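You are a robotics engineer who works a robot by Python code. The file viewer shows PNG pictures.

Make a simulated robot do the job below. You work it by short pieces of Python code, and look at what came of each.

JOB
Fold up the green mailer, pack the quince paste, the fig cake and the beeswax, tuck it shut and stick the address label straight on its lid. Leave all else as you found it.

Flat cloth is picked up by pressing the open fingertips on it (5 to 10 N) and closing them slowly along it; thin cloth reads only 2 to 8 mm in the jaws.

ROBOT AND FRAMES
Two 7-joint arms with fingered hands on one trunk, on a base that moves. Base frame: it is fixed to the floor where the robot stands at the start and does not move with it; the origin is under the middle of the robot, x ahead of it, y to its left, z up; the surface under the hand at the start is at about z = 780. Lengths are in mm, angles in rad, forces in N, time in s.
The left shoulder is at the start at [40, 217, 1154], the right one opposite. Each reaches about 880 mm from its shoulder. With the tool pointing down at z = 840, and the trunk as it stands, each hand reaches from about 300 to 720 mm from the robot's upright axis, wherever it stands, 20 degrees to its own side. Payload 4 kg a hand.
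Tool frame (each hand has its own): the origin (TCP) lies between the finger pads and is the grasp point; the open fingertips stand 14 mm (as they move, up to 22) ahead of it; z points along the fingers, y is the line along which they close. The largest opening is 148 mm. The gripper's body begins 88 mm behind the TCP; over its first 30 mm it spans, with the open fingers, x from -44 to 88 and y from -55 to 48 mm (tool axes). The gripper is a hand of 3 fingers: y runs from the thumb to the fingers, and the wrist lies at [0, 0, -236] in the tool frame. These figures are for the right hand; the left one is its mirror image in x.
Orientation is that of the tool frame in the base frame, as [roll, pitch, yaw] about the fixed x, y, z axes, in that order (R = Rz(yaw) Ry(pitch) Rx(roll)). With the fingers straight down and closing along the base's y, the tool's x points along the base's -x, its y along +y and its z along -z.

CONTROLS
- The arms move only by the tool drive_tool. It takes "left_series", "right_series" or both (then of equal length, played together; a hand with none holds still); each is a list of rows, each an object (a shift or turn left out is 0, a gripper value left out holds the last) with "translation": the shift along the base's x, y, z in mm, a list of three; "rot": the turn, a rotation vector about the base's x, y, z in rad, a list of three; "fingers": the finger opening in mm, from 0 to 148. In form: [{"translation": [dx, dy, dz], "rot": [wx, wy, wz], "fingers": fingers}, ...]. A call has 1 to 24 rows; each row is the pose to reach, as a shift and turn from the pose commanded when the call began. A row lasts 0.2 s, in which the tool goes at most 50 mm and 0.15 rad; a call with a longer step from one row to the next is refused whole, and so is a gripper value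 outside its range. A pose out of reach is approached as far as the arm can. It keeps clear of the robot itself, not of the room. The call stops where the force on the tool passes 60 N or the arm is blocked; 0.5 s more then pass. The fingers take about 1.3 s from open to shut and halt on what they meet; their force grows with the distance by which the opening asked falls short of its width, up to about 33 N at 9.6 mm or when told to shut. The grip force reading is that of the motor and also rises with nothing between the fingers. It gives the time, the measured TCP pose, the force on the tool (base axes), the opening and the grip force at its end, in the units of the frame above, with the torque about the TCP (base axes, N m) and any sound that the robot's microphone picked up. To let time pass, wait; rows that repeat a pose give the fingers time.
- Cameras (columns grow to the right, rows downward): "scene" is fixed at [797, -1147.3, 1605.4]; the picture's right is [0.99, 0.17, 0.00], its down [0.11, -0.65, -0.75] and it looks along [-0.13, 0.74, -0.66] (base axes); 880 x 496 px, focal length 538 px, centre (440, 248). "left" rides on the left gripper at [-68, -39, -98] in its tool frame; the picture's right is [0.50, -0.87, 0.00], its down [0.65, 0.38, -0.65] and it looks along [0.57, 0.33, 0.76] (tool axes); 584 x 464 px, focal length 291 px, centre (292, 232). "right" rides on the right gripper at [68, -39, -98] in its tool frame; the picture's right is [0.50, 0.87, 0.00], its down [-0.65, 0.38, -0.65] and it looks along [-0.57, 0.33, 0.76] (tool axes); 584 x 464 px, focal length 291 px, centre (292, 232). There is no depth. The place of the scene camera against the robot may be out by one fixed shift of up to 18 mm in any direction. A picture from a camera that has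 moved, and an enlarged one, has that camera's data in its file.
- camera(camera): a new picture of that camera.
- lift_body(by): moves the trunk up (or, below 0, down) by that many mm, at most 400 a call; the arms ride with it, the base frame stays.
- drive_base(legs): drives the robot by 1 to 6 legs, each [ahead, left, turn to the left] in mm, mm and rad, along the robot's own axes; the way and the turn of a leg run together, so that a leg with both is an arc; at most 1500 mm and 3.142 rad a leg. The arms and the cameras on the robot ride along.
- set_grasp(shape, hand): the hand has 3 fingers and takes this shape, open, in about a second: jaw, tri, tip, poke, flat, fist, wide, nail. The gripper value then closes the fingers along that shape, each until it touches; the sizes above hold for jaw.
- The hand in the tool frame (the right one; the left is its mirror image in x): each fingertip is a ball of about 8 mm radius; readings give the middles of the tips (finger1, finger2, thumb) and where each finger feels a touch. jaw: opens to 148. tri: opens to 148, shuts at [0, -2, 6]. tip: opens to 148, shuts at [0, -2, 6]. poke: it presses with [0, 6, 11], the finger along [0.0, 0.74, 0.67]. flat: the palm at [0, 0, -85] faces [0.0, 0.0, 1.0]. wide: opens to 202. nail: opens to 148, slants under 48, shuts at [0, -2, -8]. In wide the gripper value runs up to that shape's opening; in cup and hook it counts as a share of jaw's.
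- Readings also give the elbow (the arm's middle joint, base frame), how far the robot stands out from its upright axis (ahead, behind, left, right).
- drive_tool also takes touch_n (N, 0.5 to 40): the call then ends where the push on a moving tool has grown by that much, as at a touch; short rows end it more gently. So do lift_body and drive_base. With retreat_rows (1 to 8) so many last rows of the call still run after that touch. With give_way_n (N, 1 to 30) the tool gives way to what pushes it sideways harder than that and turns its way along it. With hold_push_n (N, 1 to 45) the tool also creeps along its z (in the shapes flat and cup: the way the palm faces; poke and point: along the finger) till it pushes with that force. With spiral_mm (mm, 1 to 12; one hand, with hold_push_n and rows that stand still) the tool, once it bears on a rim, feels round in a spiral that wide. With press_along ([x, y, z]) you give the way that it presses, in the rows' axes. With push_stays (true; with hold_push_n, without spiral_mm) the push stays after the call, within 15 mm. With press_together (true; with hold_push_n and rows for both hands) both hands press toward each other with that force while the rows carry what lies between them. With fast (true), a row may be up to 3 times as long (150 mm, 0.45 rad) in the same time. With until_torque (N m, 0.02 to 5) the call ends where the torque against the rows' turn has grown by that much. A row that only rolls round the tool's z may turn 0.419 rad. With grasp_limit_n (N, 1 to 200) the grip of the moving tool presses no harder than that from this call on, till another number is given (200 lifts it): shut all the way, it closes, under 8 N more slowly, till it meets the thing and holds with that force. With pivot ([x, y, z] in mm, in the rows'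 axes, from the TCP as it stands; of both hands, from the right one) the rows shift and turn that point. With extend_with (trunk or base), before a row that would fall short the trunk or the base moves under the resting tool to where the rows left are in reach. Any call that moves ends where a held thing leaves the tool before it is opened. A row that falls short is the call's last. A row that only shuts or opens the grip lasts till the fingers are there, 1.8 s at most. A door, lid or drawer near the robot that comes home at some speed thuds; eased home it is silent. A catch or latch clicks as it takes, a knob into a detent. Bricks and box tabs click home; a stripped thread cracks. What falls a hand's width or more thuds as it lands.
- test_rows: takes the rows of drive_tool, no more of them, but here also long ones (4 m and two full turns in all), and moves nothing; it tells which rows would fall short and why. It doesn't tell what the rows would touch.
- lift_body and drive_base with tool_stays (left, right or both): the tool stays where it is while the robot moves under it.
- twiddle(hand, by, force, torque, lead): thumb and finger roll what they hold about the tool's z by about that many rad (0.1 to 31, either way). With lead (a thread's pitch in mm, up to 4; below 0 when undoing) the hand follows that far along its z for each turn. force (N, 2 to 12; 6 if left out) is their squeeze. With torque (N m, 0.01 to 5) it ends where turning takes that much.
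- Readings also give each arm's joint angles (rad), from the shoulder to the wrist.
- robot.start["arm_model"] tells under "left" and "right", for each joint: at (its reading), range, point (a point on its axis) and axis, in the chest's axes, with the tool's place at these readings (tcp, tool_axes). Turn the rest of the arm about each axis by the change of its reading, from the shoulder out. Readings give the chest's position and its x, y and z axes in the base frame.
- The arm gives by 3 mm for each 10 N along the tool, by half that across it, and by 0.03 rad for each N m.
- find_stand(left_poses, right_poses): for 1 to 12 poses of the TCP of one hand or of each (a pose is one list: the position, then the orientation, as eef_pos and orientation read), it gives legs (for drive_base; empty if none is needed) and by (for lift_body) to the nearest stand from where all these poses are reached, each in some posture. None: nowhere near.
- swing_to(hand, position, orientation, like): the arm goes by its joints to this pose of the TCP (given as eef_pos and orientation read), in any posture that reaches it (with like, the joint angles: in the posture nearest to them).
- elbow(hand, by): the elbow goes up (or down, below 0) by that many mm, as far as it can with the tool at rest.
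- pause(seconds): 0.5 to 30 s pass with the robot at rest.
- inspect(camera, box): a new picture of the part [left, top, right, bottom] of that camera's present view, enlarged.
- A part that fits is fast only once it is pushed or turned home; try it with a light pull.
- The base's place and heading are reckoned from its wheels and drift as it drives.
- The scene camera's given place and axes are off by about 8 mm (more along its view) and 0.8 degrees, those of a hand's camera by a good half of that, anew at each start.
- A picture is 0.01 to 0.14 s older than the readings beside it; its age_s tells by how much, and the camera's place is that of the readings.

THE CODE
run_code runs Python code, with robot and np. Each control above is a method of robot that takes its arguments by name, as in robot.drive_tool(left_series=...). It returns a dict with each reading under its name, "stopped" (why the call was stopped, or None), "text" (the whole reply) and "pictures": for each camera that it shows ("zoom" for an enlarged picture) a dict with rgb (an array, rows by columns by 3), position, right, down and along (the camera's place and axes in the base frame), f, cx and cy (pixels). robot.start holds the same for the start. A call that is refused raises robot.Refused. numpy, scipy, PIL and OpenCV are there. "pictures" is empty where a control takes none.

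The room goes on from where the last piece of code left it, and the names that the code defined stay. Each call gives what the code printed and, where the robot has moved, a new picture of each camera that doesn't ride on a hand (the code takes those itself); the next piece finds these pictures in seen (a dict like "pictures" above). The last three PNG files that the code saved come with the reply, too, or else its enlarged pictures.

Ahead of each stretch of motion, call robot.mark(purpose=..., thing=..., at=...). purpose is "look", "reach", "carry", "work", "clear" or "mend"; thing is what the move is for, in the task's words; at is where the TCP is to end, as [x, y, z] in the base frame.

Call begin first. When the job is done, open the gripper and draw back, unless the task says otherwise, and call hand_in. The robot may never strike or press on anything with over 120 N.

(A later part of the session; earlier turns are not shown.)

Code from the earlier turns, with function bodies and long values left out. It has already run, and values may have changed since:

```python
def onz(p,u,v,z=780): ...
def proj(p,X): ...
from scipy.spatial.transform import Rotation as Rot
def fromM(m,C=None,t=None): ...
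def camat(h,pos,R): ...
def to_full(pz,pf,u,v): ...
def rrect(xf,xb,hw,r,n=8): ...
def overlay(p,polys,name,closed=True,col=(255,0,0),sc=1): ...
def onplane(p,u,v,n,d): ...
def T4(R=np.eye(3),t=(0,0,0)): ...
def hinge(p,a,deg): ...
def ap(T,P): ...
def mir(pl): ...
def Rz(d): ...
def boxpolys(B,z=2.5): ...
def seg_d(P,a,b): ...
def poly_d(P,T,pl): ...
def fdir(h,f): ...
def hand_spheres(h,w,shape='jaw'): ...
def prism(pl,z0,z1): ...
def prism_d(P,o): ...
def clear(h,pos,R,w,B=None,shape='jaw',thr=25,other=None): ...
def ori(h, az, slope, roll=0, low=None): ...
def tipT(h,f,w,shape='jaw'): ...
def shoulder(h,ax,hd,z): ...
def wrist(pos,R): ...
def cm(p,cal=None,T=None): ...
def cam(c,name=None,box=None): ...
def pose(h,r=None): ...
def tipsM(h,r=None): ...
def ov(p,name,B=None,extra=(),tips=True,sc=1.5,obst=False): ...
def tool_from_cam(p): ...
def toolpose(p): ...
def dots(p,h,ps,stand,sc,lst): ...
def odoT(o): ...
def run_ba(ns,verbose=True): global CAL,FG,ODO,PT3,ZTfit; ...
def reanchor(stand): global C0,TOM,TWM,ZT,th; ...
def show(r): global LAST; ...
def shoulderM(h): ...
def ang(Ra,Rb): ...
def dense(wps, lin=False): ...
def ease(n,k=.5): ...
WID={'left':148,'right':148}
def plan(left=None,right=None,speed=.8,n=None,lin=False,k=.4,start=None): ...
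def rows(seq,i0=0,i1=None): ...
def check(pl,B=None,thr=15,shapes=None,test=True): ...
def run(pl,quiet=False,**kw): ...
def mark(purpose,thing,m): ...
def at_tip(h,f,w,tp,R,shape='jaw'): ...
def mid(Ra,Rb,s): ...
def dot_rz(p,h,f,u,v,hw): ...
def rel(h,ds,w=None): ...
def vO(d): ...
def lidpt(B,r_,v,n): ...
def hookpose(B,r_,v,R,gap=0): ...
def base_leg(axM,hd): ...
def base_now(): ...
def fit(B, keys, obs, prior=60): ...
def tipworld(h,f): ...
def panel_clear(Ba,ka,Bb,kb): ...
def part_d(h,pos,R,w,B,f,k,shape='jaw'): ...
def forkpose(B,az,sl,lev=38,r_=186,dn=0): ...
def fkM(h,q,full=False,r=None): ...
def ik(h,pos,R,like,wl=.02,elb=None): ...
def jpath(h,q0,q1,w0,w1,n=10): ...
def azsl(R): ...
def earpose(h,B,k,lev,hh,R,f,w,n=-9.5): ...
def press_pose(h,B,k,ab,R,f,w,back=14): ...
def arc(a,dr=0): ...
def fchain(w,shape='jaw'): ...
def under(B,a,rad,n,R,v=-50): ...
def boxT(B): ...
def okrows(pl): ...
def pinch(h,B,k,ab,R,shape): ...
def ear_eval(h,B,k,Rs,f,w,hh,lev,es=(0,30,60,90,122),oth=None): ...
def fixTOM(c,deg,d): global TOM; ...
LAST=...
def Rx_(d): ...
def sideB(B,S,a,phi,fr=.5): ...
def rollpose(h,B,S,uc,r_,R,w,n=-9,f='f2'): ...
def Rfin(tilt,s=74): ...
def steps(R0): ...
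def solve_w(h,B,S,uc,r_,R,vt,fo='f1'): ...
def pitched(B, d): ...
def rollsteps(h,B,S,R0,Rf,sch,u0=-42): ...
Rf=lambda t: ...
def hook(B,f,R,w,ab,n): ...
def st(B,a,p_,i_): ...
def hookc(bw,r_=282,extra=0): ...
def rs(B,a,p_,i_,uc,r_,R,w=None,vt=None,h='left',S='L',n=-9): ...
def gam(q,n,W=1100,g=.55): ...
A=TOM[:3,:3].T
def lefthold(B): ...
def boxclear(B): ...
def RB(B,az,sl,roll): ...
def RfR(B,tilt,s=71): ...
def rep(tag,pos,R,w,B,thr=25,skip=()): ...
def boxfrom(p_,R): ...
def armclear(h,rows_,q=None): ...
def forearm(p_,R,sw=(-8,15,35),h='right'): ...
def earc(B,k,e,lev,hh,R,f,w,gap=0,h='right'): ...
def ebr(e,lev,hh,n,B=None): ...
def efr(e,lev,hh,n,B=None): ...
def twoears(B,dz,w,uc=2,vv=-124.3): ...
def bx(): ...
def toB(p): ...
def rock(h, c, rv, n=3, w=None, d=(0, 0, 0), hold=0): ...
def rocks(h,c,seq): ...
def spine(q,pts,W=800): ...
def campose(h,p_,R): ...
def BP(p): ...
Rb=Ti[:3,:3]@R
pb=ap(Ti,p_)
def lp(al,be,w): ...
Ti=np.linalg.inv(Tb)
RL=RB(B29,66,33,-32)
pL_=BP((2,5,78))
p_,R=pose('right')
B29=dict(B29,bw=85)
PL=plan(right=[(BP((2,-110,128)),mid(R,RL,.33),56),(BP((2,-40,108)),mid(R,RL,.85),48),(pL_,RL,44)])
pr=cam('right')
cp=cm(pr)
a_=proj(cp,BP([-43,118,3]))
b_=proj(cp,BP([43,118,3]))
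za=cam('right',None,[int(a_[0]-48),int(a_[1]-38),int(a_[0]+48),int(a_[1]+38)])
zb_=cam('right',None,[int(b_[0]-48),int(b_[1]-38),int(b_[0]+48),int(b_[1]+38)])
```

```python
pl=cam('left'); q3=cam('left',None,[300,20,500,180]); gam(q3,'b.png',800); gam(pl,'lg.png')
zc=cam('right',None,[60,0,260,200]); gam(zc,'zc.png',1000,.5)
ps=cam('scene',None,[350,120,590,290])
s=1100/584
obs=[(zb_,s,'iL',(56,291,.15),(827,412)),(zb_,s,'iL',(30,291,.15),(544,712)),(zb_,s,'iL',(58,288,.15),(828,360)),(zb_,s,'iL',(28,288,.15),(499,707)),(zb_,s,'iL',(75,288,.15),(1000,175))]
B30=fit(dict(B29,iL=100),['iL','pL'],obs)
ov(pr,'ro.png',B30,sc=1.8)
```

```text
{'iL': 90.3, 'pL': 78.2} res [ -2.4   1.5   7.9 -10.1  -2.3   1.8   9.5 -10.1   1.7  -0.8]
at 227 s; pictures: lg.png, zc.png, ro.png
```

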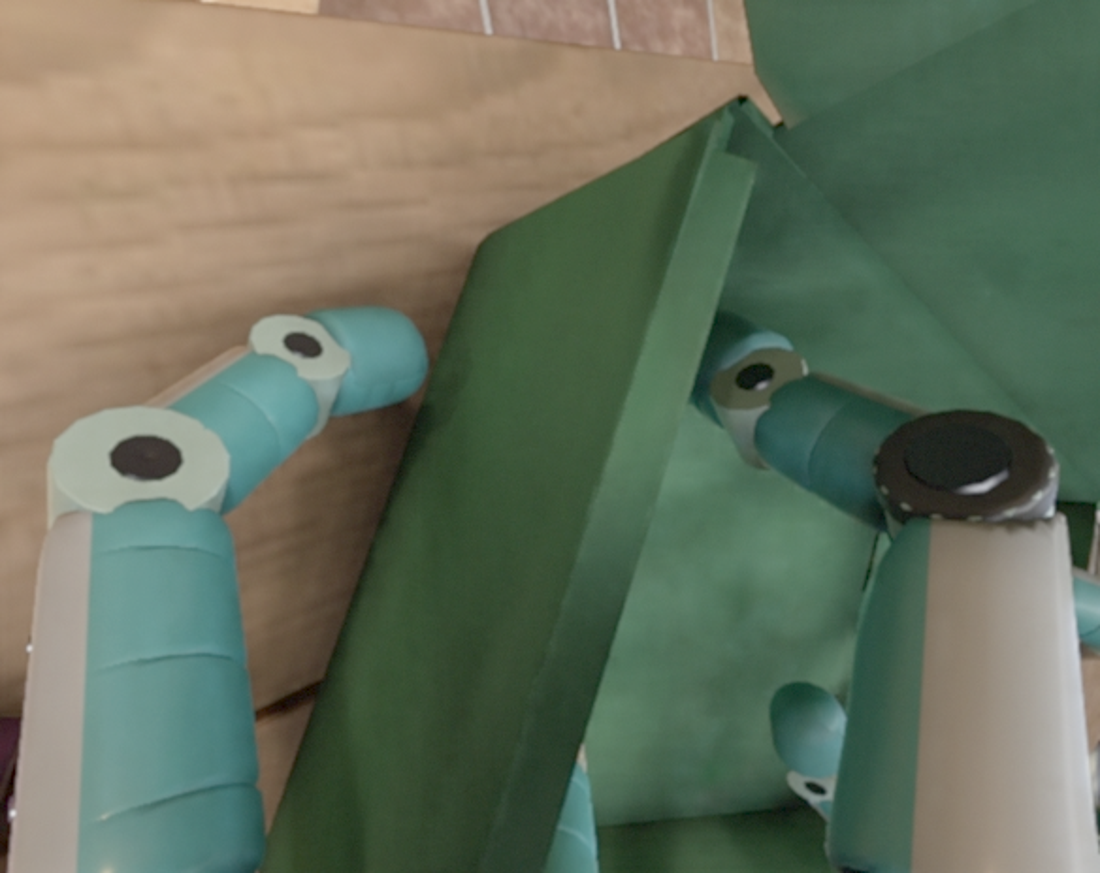

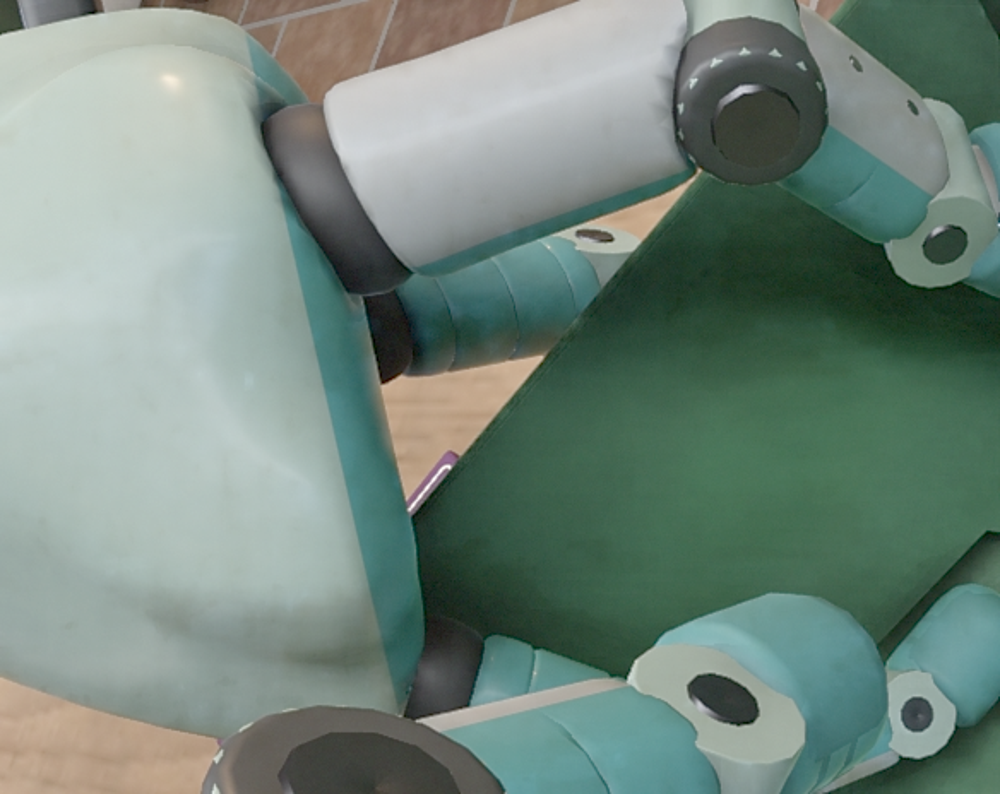

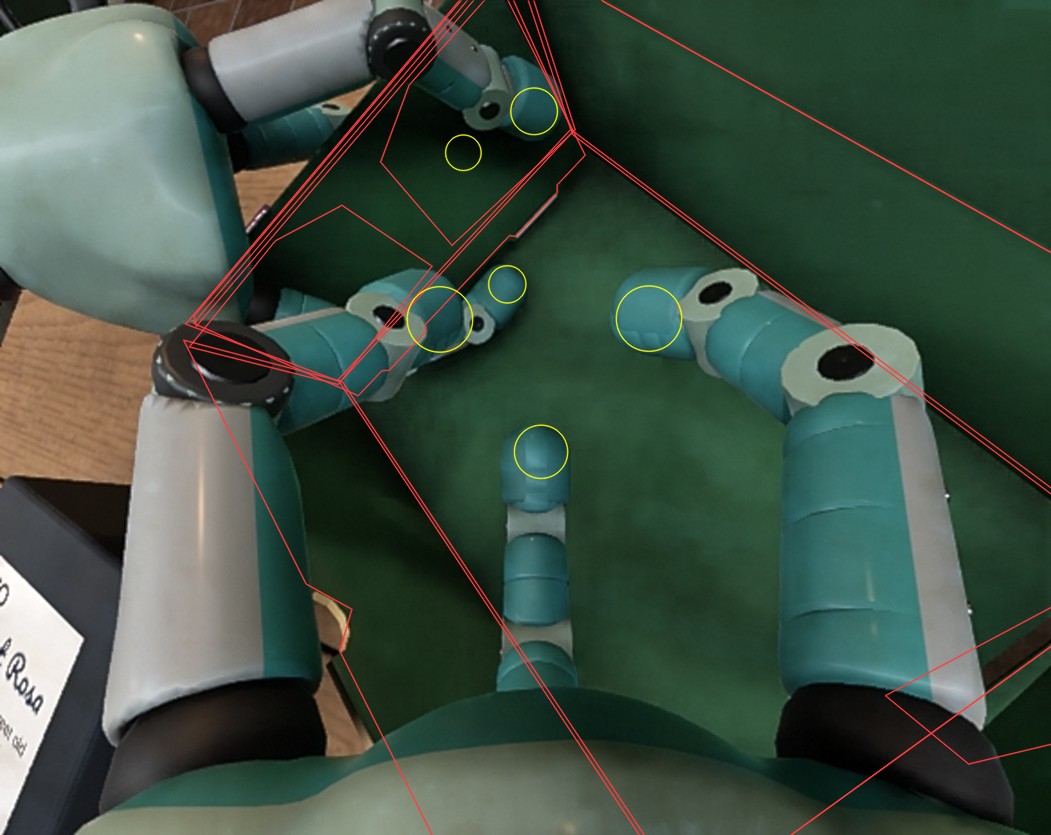

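```python
q3=cam('left',None,[345,35,445,115]); gam(q3,'b.png',1000,.45)
zd=cam('right',None,[200,0,330,100]); gam(zd,'zd.png',1000,.45)
print(LAST['text'])
```

```text
time_s: 226.8
left_eef_pos: [839.1, -10.5, 814.7]
left_orientation: [-2.345, 0.15, -2.86]
left_wrist_force: [0.4, -0.2, 3.9]
left_ft_torque: [0.33, 0.2, -0.06]
left_width: 60.8
left_grip_force: 0.2
left_shape: jaw
left_fingertips: [[-33.0, 18.7, 5.5], [33.2, 19.0, 6.1], [-0.6, -38.3, 5.8]]
left_joint angles: [1.487, 0.642, -1.721, 0.923, -1.164, 0.82, -1.223]
left_elbow: [528.7, 283.2, 1035.8]
right_eef_pos: [741.0, -53.2, 859.6]
right_orientation: [-2.225, -0.467, -0.947]
right_wrist_force: [-0.4, 0.5, -0.5]
right_ft_torque: [0.04, 0.02, 0.02]
right_width: 43.9
right_grip_force: 0.0
right_shape: jaw
right_fingertips: [[25.8, 15.2, 6.4], [-26.1, 15.5, 5.7], [0.4, -29.1, 5.9]]
right_joint angles: [1.583, 0.033, -1.848, 1.339, -2.656, 0.752, 0.473]
right_elbow: [361.2, -305.5, 1061.8]
right joints allow a turn about the tool's z of: [3.142, -4.538]
trunk travel left (down, up): [-236.0, 270.0]
robot x, y, heading: [53.5, 25.0, -0.371]
stands out: [782.0, 276.0, 480.0, 278.0]
chest position: [59.8, 27.4, 1064.4]
chest axes: [[0.9321, -0.3622, -0.005], [0.3622, 0.9321, -0.0013], [0.0052, -0.0006, 1.0]]
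at 227 s; pictures: b.png, zd.png
```

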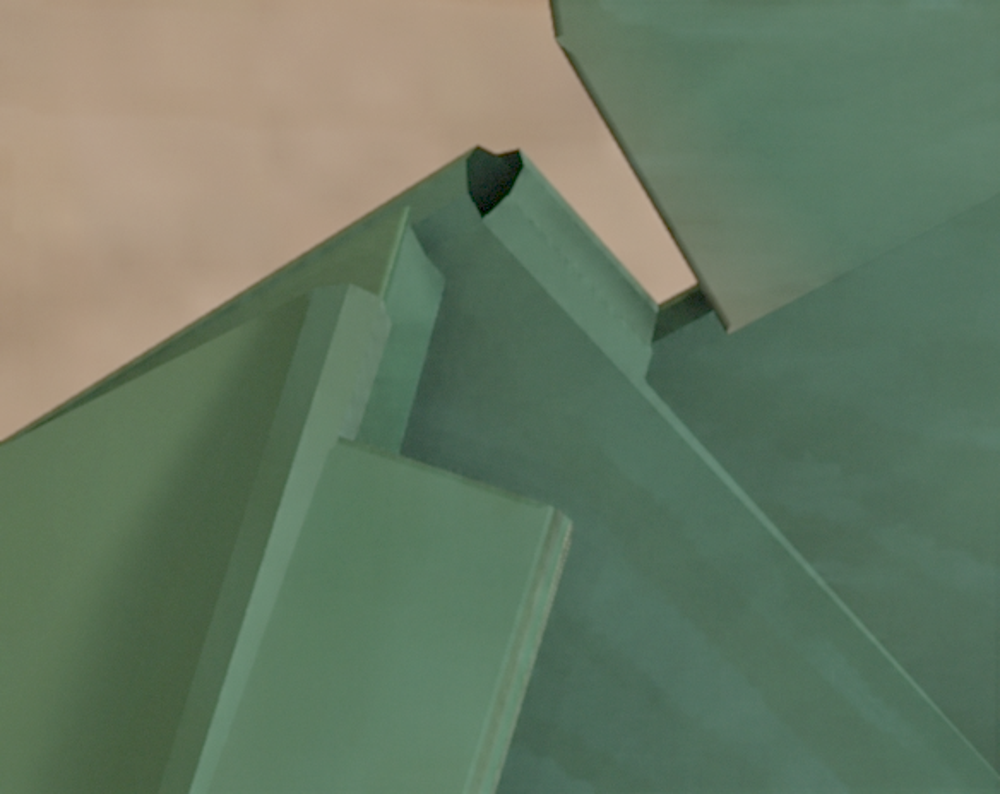

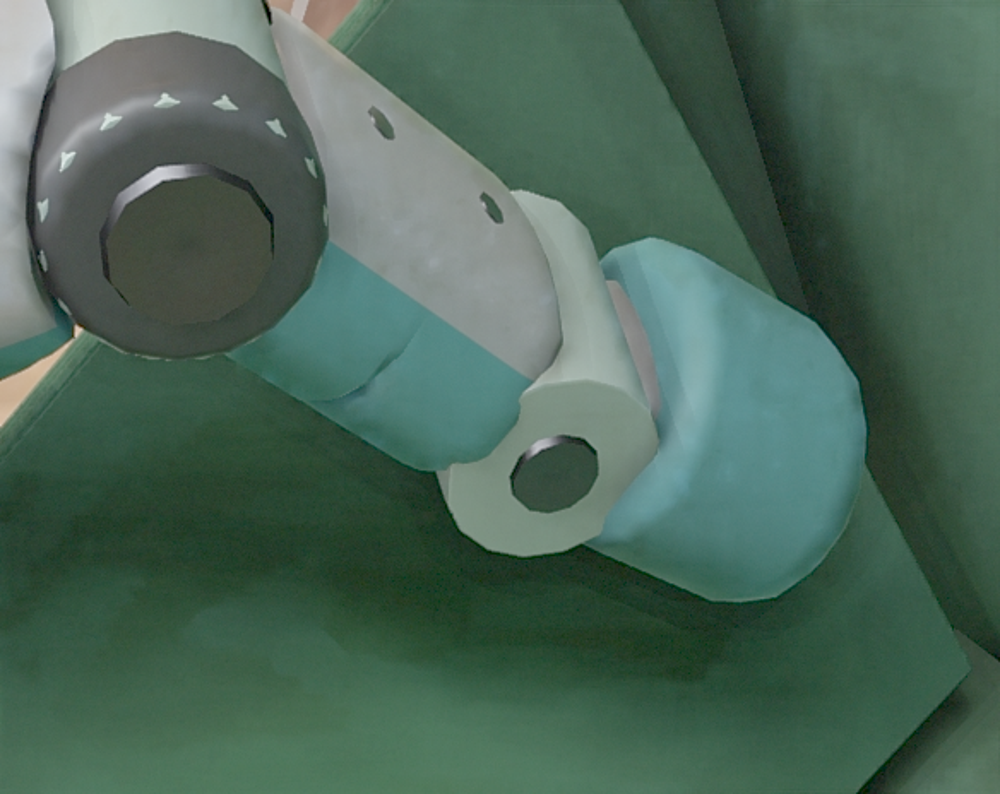

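```python
spine(q3,[(340,437),(553,507)],W=1000)
qb=toB(q3); s=1000/584; print(qb['position'])
for nm,uv,n_,d_ in [('wall top a',(345,285),[1,0,0],82),('wall top b',(385,302),[1,0,0],82),('wall top c',(312,288),[1,0,0],82),('ear top hinge',(408,208),[0,1,0],121),('ear top near',(383,298),[0,1,0],121),('bw top corner',(478,147),[0,1,0],122),('bw top in',(520,150),[0,1,0],121)]:
    print(nm,onplane(qb,uv[0]/s,uv[1]/s,n_,d_).round(1))
obs2=obs+[(q3,s,'pL',(78,204.5,.15),(340,437)),(q3,s,'pL',(78,211,.15),(553,507)),(pl,1100/584,'base',(82,124,0),(480,243)),(pr,1.8,'base',(82,124,2.8),(583,147))]
B30=fit(B30,['u','v','sL','pL','iL'],obs2)
```

```text
spine [[78.0, 124.8, 81.8], [78.0, 119.6, 85.1]] tilt 32.5
[ 22.6 173.3 139.7]
wall top a [ 82.  126.1  81.5]
wall top b [ 82.  125.   82.1]
wall top c [ 82.  126.5  80.7]
ear top hinge [ 90.2 121.   77.1]
ear top near [ 87.1 121.   77.2]
bw top corner [ 89.9 122.   80.5]
bw top in [ 90.2 121.   81.1]
{'u': -64.1, 'v': 182.1, 'sL': 89.1, 'pL': 57.5, 'iL': 107.6} res [-4.1  5.5  3.3 -3.2 -5.   4.6  3.6 -3.9  0.9 -0.1 -4.4 -0.8  5.2  0.7
  0.6  2.7 -8.5 -9.1]
at 227 s; pictures: none, as the robot has not moved
```

```python
B30=dict(B30,u=-63.6,v=181.7); Tb=boxT(B30)['base']; Ti=np.linalg.inv(Tb); B26=B30; bx()
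cc_=np.array([-46,118.5,84.]); Q=Rot.from_rotvec(np.radians([-2,-10.5,0])).as_matrix()
pbn=cc_+Q@(pb-cc_)+[0,-2,3.0]; Rbn=Q@Rb
print(pbn,{f:(pbn+Rbn@tipT('left',f,30)).round().tolist() for f in ('f1','f2','th')})
p_,R=pose('left')
PL=plan(left=[(p_+[0,0,5],mid(R,Tb[:3,:3]@Rbn,.35),52),(BP(pbn),Tb[:3,:3]@Rbn,36)],n=4)
check(PL,B30,thr=6)
```

```text
left tcp [33.6, 105.5, 35.5] {'f1': [39.9, 141.4, 23.4], 'f2': [13.0, 81.8, 12.8], 'th': [60.6, 90.1, 58.6]}
right tcp [2.1, 3.3, 80.4] {'f1': [31.9, -3.4, 77.7], 'f2': [-14.4, -0.2, 54.5], 'th': [-4.3, 26.3, 97.9]}
[ 40.5 114.   44.8] {'f1': [46.0, 137.0, 41.0], 'f2': [33.0, 103.0, 25.0], 'th': [57.0, 102.0, 57.0]}
rows 4
left reach max 609 [((-10, 0), ('palm', 'iL')), ((-10, 0), ('palm', 'pL')), ((-10, 4), ('f2tip', 'iL')), ((-5, 4), ('wrist', 'iL')), ((-5, 4), ('wrist', 'pL')), ((-4, 0), ('palm', 'eFL')), ((-3, 0), ('palm', 'sL')), ((0, 0), ('wrist', 'sL')), ((1, 0), ('f2tip', 'base')), ((1, 4), ('thtip', 'iL'))]
every row is in reach
at 227 s; pictures: scene
```

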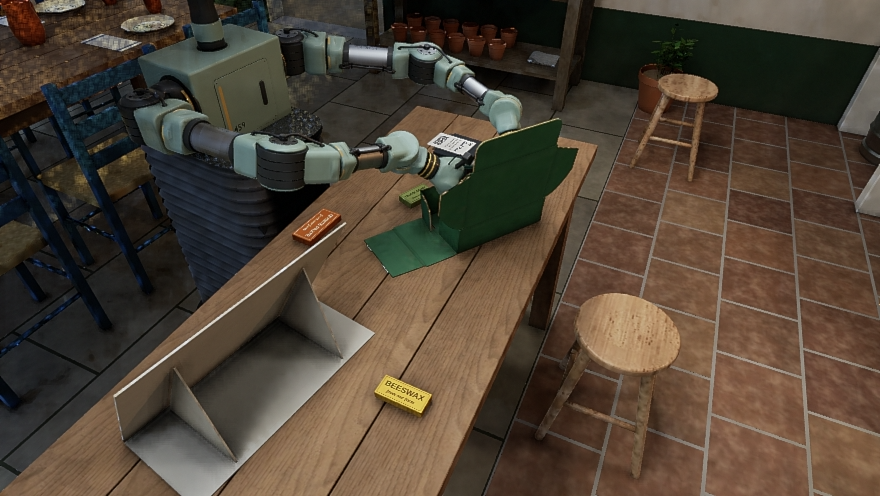

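```python
mark('work','green mailer: press the left tabs into their slots',BP(pbn-[0,0,12]))
r=run(PL,quiet=True,grasp_limit_n=12); bx()
PA=(A@Tb[:3,:3]@np.array([0,-.2,-.98])).tolist()
r=robot.drive_tool(left_series=rel('left',[[0,0,0]]*9),hold_push_n=45,press_along=PA,push_stays=True); show(r); bx()
def tabpic(n='zb.png'):
    q=cam('right',None,[255,85,335,150]); gam(q,n,1000,.45); return q
zb_=tabpic(); q3=cam('left',None,[330,10,490,140]); gam(q3,'b.png',800)
print([l for l in r['text'].split('\n') if 'sound' in l or 'torque' in l or 'click' in l or 'heard' in l])
```

```text
left tcp [40.0, 112.8, 46.1] {'f1': [44.4, 138.2, 42.5], 'f2': [31.2, 99.4, 24.2], 'th': [55.5, 100.5, 60.7]}
right tcp [2.2, 3.1, 80.9] {'f1': [31.9, -3.7, 78.2], 'f2': [-14.4, -0.4, 55.1], 'th': [-4.2, 26.2, 98.4]}
t 230.4 stopped: None
  left [ 30.1 254.   37.1] F [ 1.6  6.7 42.3] w 35.0 g 0.1 q [1.53, 0.68, -1.84, 1.09, -1.35, 0.54, -0.97] elb [-359.  465.  267.]
  right [-62.2 181.6  82. ] F [-0.9  0.1 -0.3] w 43.9 g 0.1 q [1.58, 0.03, -1.85, 1.32, -2.64, 0.74, 0.47] elb [-361. -159.  282.]
   ['left_mean force: [1.41, 4.37, 30.53]', 'left_still pressing with: 45', 'right_mean force: [0.13, -0.22, 0.04]', "left joints allow a turn about the tool's z of: [2.094, -5.411]"]
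left tcp [36.9, 112.5, 37.1] {'f1': [42.9, 137.4, 33.0], 'f2': [26.6, 99.5, 15.6], 'th': [55.8, 98.8, 50.3]}
right tcp [1.2, 0.7, 82.0] {'f1': [30.9, -6.1, 79.3], 'f2': [-15.3, -2.8, 56.1], 'th': [-5.3, 23.7, 99.6]}
['left_ft_torque: [2.8, 2.36, -0.61]', 'right_ft_torque: [-0.03, 0.02, 0.02]']
at 230 s; pictures: scene, zb.png, b.png
```

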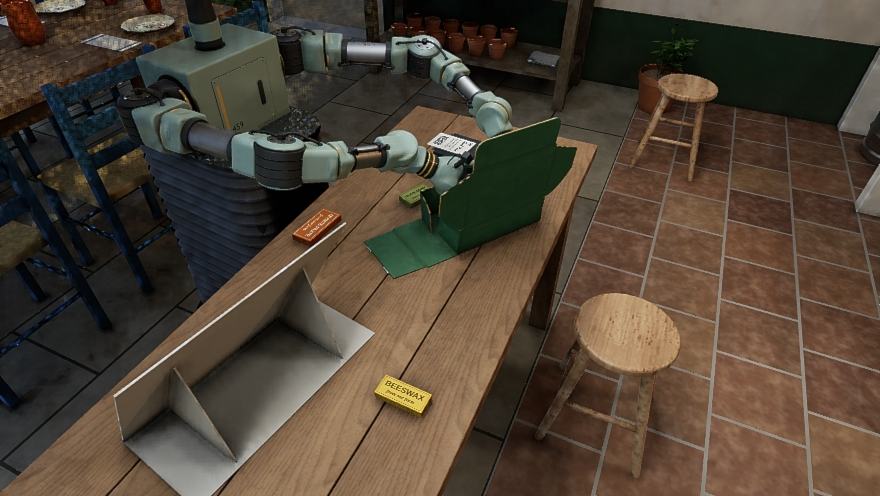

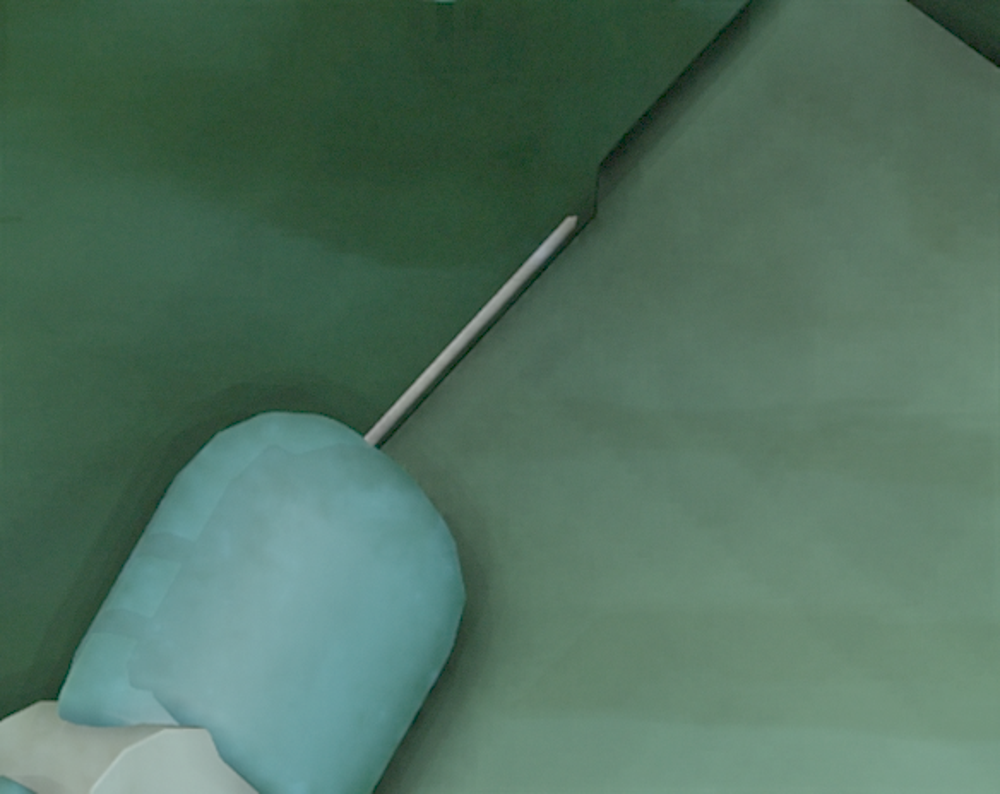

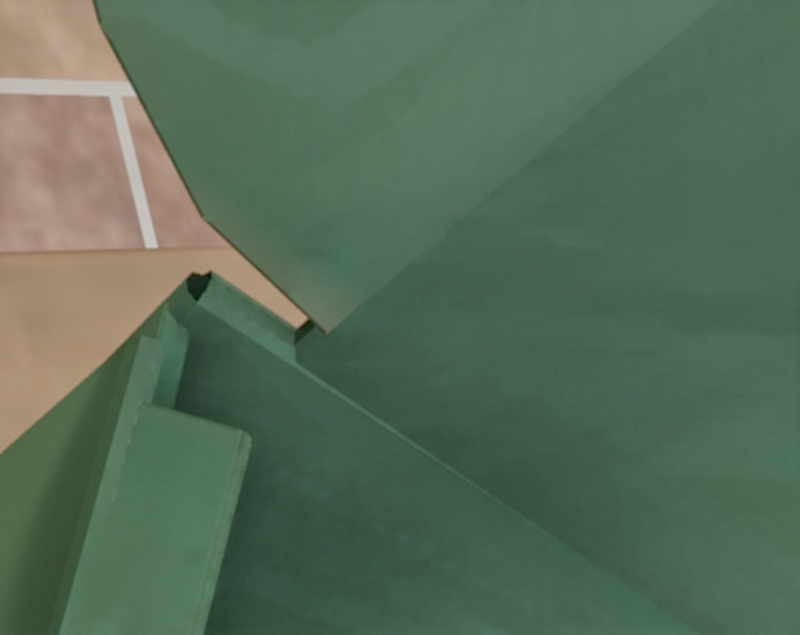

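```python
spine(q3,[(140,403),(243,431)])
qb=toB(zb_); s=1000/584; print(onz(qb,597/s,213/s,2.8),onz(qb,599/s,165/s,6.0),qb['position'])
pr=cam('right'); ov(pr,'ro.png',B30,sc=1.8)
ze=cam('right',None,[275,45,355,110]); gam(ze,'ze.png',1000,.4)
```

```text
spine [[78.0, 122.9, 80.8], [78.0, 116.9, 83.4]] tilt 23.3
[ 56.9 112.    2.8] [ 58.7 111.9   6. ] [ 12.7 -57.8 200.7]
at 230 s; pictures: ro.png, ze.png
```

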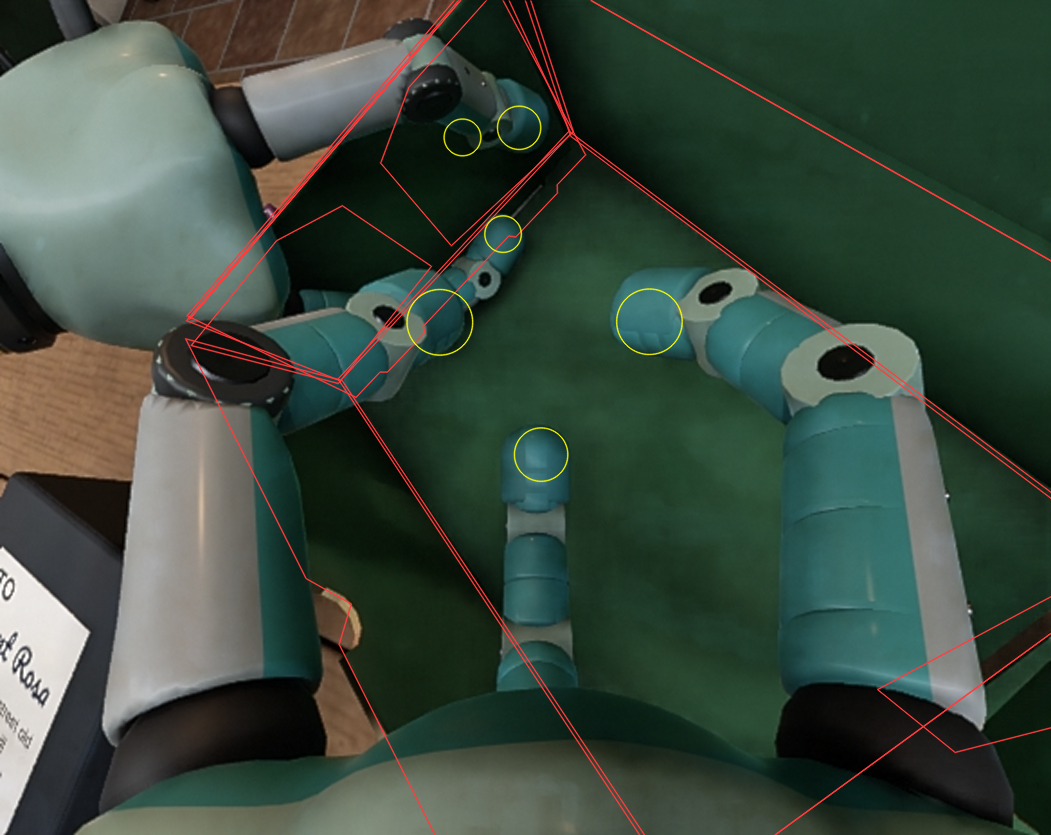

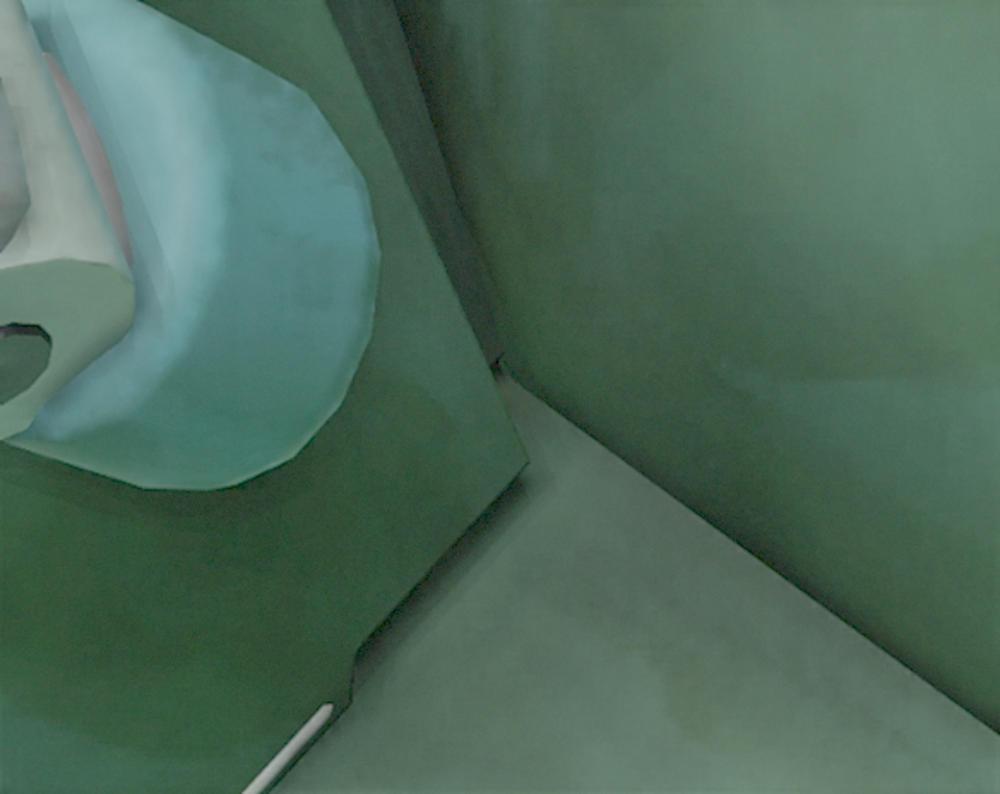

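```python
c=BP([-48,116,112.])
seq=[([2.8*s_,0,0],[0,0,0],w_) for s_,w_ in ((.4,26),(.8,18),(1,10),(1,0),(1,0),(1,0),(1,0))]
r=robot.drive_tool(left_series=rocks('left',c,seq),hold_push_n=45,press_along=PA,push_stays=True,grasp_limit_n=16); WID['left']=0; show(r); bx()
zb_=cam('right',None,[255,70,335,135]); gam(zb_,'zb.png',1000,.4); q3=cam('left',None,[330,10,490,140]); gam(q3,'b.png',800)
print([l for l in r['text'].split('\n') if 'sound' in l or 'torque' in l or 'click' in l or 'heard' in l])
```

```text
t 232.3 stopped: None
  left [ 31.4 255.6  37.9] F [ 0.3  6.4 43.9] w 11.0 g 15.7 q [1.55, 0.67, -1.89, 1.11, -1.4, 0.49, -0.91] elb [-357.  466.  271.]
  right [-62.4 181.1  82.5] F [0.2 0.1 0.2] w 43.9 g 0.1 q [1.58, 0.03, -1.85, 1.32, -2.64, 0.74, 0.46] elb [-361. -159.  282.]
   ['left_mean force: [1.48, 7.37, 41.96]', 'left_still pressing with: 45', 'left_touch: [[-8.6, 5.3, 4.4], -, -]', 'right_mean force: [0.09, 0.0, -0.1]', "left joints allow a turn about the tool's z of: [2.094, -5.585]"]
left tcp [37.1, 114.5, 37.9] {'f1': [41.1, 130.1, 35.4], 'f2': [37.4, 110.3, 31.8], 'th': [43.2, 110.1, 40.6]}
right tcp [1.3, 0.2, 82.5] {'f1': [31.1, -6.5, 79.9], 'f2': [-15.2, -3.2, 56.6], 'th': [-5.2, 23.2, 100.1]}
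['left_ft_torque: [2.73, 2.38, -0.53]', 'right_ft_torque: [0.02, -0.04, 0.0]']
at 232 s; pictures: scene, zb.png, b.png
```

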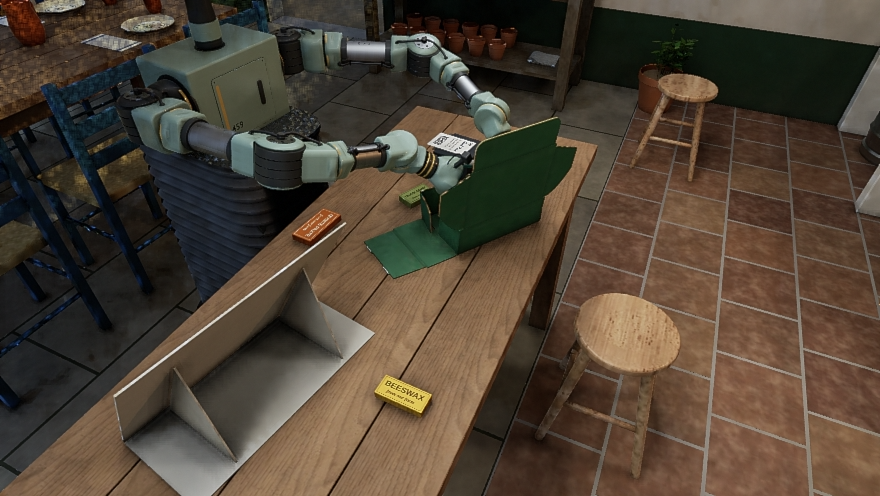

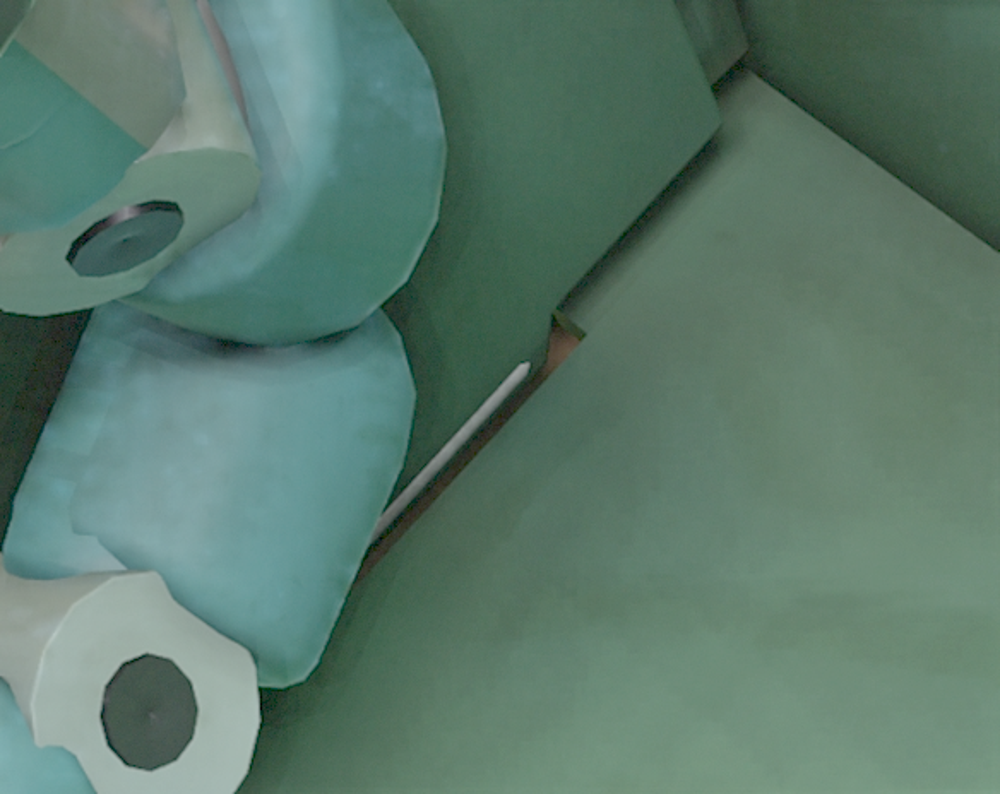

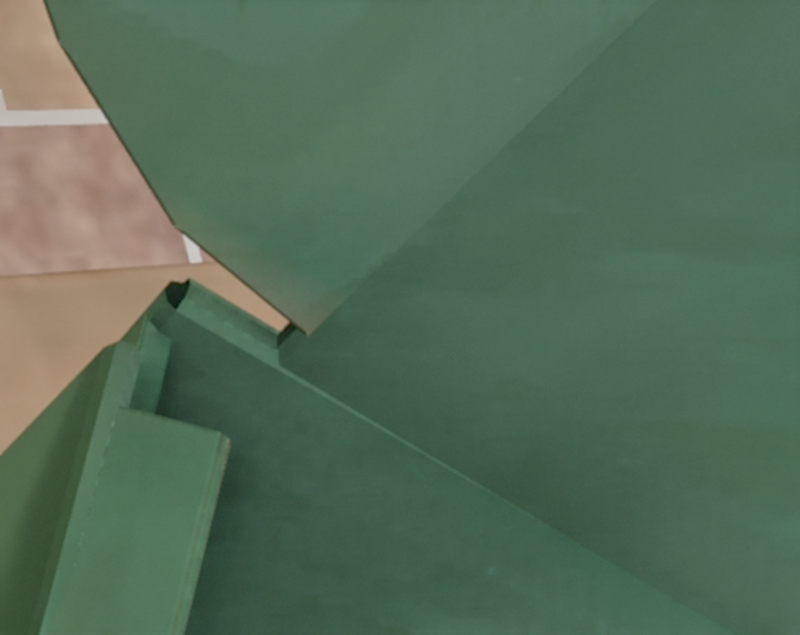

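```python
spine(q3,[(117,405),(222,433)])
zf=cam('right',None,[285,85,310,105]); gam(zf,'zf.png',1000,.38)
qb=toB(zb_); s=1000/584
for nm,uv,zz in [('slot corner',(585,336),2.8),('slot end far',(557,310),2.8),('tab corner',(548,362),2.8),('tab root',(553,312),6.0),('panel corner',(721,124),6.0),('base corner',(750,70),2.8)]: print(nm,onz(qb,uv[0]/s,uv[1]/s,zz).round(1))
```

```text
spine [[78.0, 123.2, 82.6], [78.0, 117.0, 84.9]] tilt 20.0
slot corner [ 59.6 116.2   2.8]
slot end far [ 59.8 119.6   2.8]
tab corner [ 56.7 117.    2.8]
tab root [ 58.7 116.9   6. ]
panel corner [ 75.  117.4   6. ]
base corner [ 80.  121.6   2.8]
at 232 s; pictures: zf.png
```

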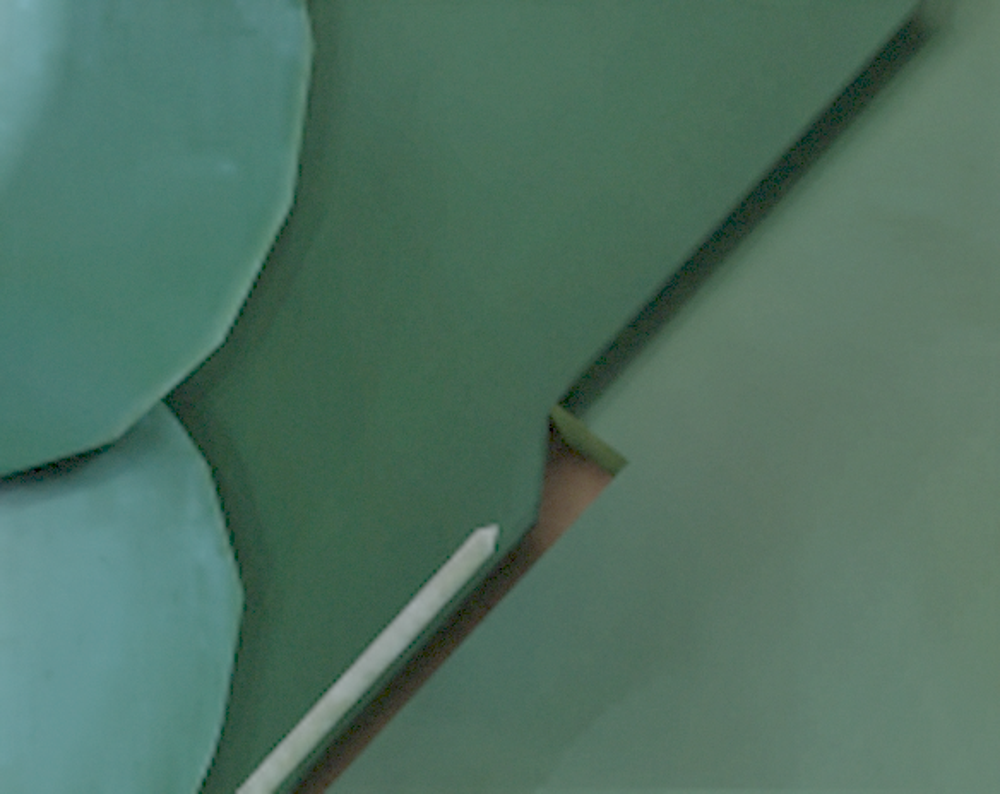

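```python
r=robot.drive_tool(left_series=rel('left',[[0,0,0]]*22,w=19),hold_push_n=45,press_along=PA,push_stays=True); WID['left']=19; show(r); bx()
zg=cam('right',None,[285,85,310,105]); gam(zg,'zg.png',1000,.38); q3=cam('left',None,[335,70,395,125]); gam(q3,'b.png',800)
print([l for l in r['text'].split('\n') if 'sound' in l or 'torque' in l or 'click' in l or 'heard' in l])
```

```text
t 237.5 stopped: None
  left [ 31.2 255.1  37.5] F [-0.8  6.  44.7] w 16.0 g 0.1 q [1.56, 0.67, -1.9, 1.11, -1.41, 0.49, -0.89] elb [-358.  463.  272.]
  right [-61.7 181.8  83. ] F [0.4 0.2 0.2] w 43.9 g 0.2 q [1.58, 0.03, -1.85, 1.32, -2.64, 0.74, 0.46] elb [-361. -159.  282.]
   ['left_mean force: [0.61, 6.52, 44.99]', 'left_still pressing with: 45', 'left_touch: [[-9.0, 3.8, 4.3], [4.1, 5.9, 3.5], [-6.6, -7.2, 2.9]]', 'right_mean force: [-0.03, 0.02, 0.08]', "left joints allow a turn about the tool's z of: [2.094, -5.585]"]
left tcp [37.2, 114.0, 37.5] {'f1': [41.1, 129.7, 35.0], 'f2': [34.7, 108.7, 28.5], 'th': [47.0, 107.6, 42.2]}
right tcp [1.6, 1.1, 83.0] {'f1': [31.3, -5.6, 80.4], 'f2': [-14.9, -2.3, 57.1], 'th': [-4.9, 24.1, 100.6]}
['left_ft_torque: [2.81, 2.32, -0.34]', 'right_ft_torque: [-0.01, 0.02, 0.0]']
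at 238 s; pictures: scene, zg.png, b.png
```

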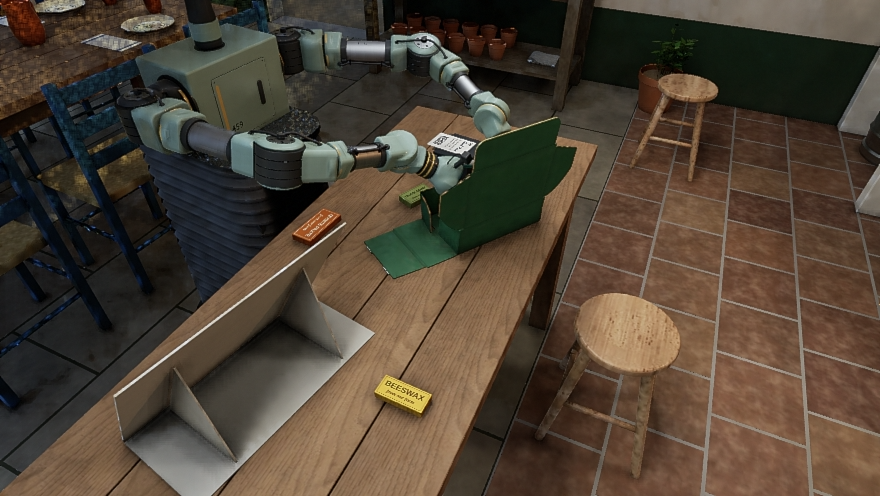

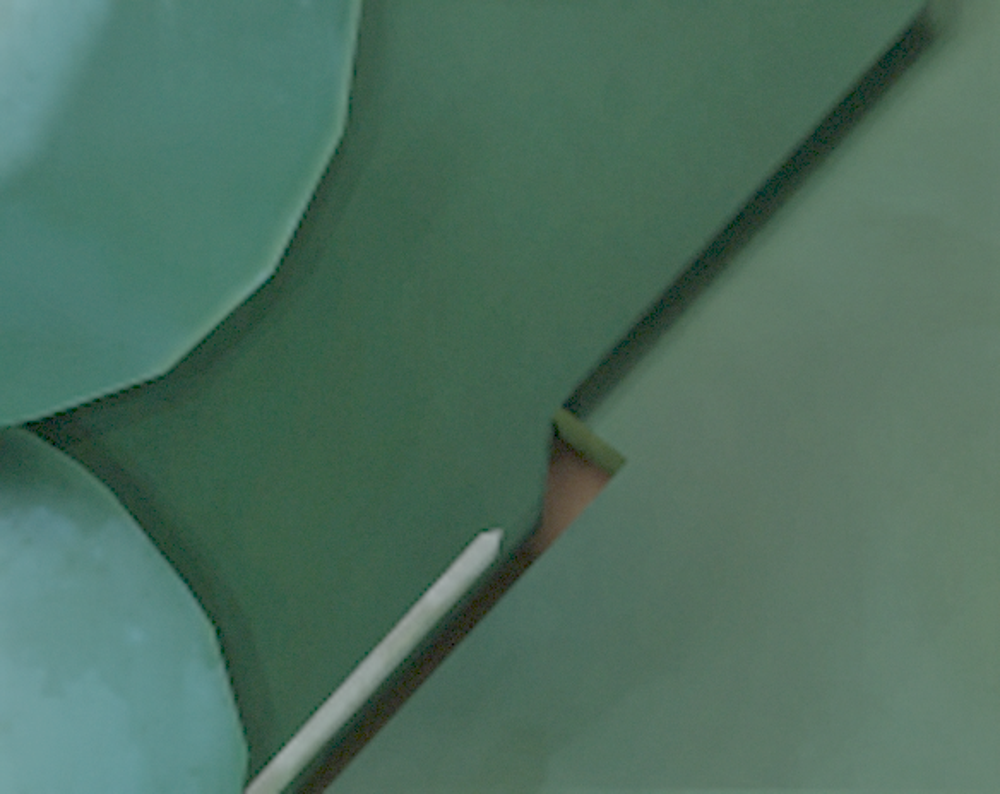

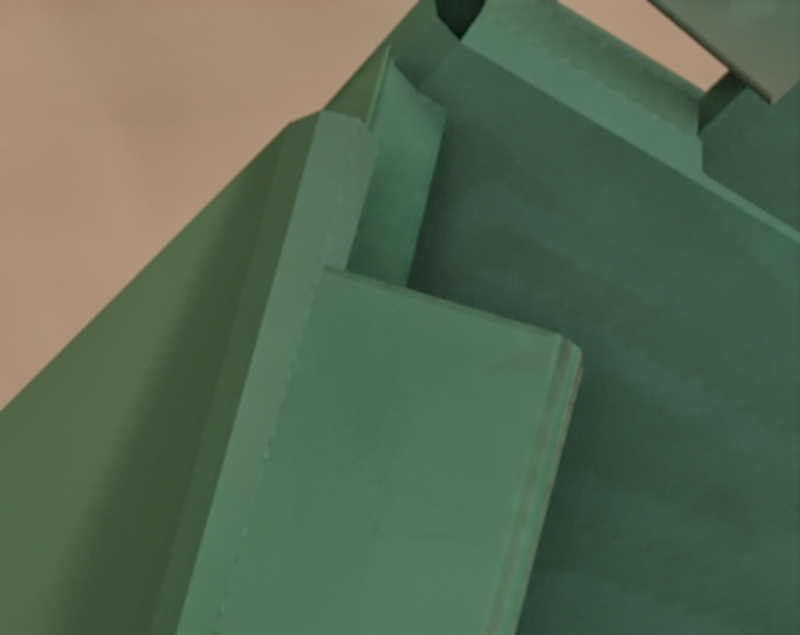

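```python
spine(q3,[(325,267),(558,333)])
dd=Tb[:3,:3]@np.array([0,-.25,-.97])
r=robot.drive_tool(left_series=rel('left',[dd*x for x in (2,4,6,7.2,7.2,7.2,7.2)],w=26)); WID['left']=26; show(r); bx()
zh=cam('right',None,[285,85,310,105]); gam(zh,'zg.png',1000,.38); q3=cam('left',None,[335,70,395,125]); gam(q3,'b.png',800)
print([l for l in r['text'].split('\n') if 'sound' in l or 'torque' in l or 'click' in l or 'heard' in l])
```

```text
spine [[78.0, 123.2, 83.2], [78.0, 117.3, 85.2]] tilt 19.4
t 239.0 stopped: None
  left [ 32.1 255.6  36.7] F [-4.7  8.7 51.8] w 25.1 g 0.0 q [1.56, 0.67, -1.91, 1.11, -1.41, 0.48, -0.89] elb [-359.  467.  274.]
  right [-63.3 180.4  83.2] F [0.3 0.4 0.5] w 43.9 g 0.0 q [1.58, 0.03, -1.85, 1.32, -2.64, 0.74, 0.46] elb [-361. -159.  282.]
   ['left_mean force: [-2.16, 8.78, 51.64]', 'right_mean force: [0.03, -0.04, 0.36]', "left joints allow a turn about the tool's z of: [2.094, -5.585]"]
left tcp [37.7, 114.9, 36.7] {'f1': [43.2, 136.3, 34.5], 'f2': [29.8, 106.1, 18.2], 'th': [53.7, 102.8, 45.4]}
right tcp [1.0, -0.9, 83.2] {'f1': [30.8, -7.6, 80.6], 'f2': [-15.5, -4.3, 57.3], 'th': [-5.5, 22.1, 100.8]}
['left_ft_torque: [3.24, 2.76, -0.37]', 'right_ft_torque: [-0.02, 0.01, 0.0]']
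at 239 s; pictures: scene, zg.png, b.png
```

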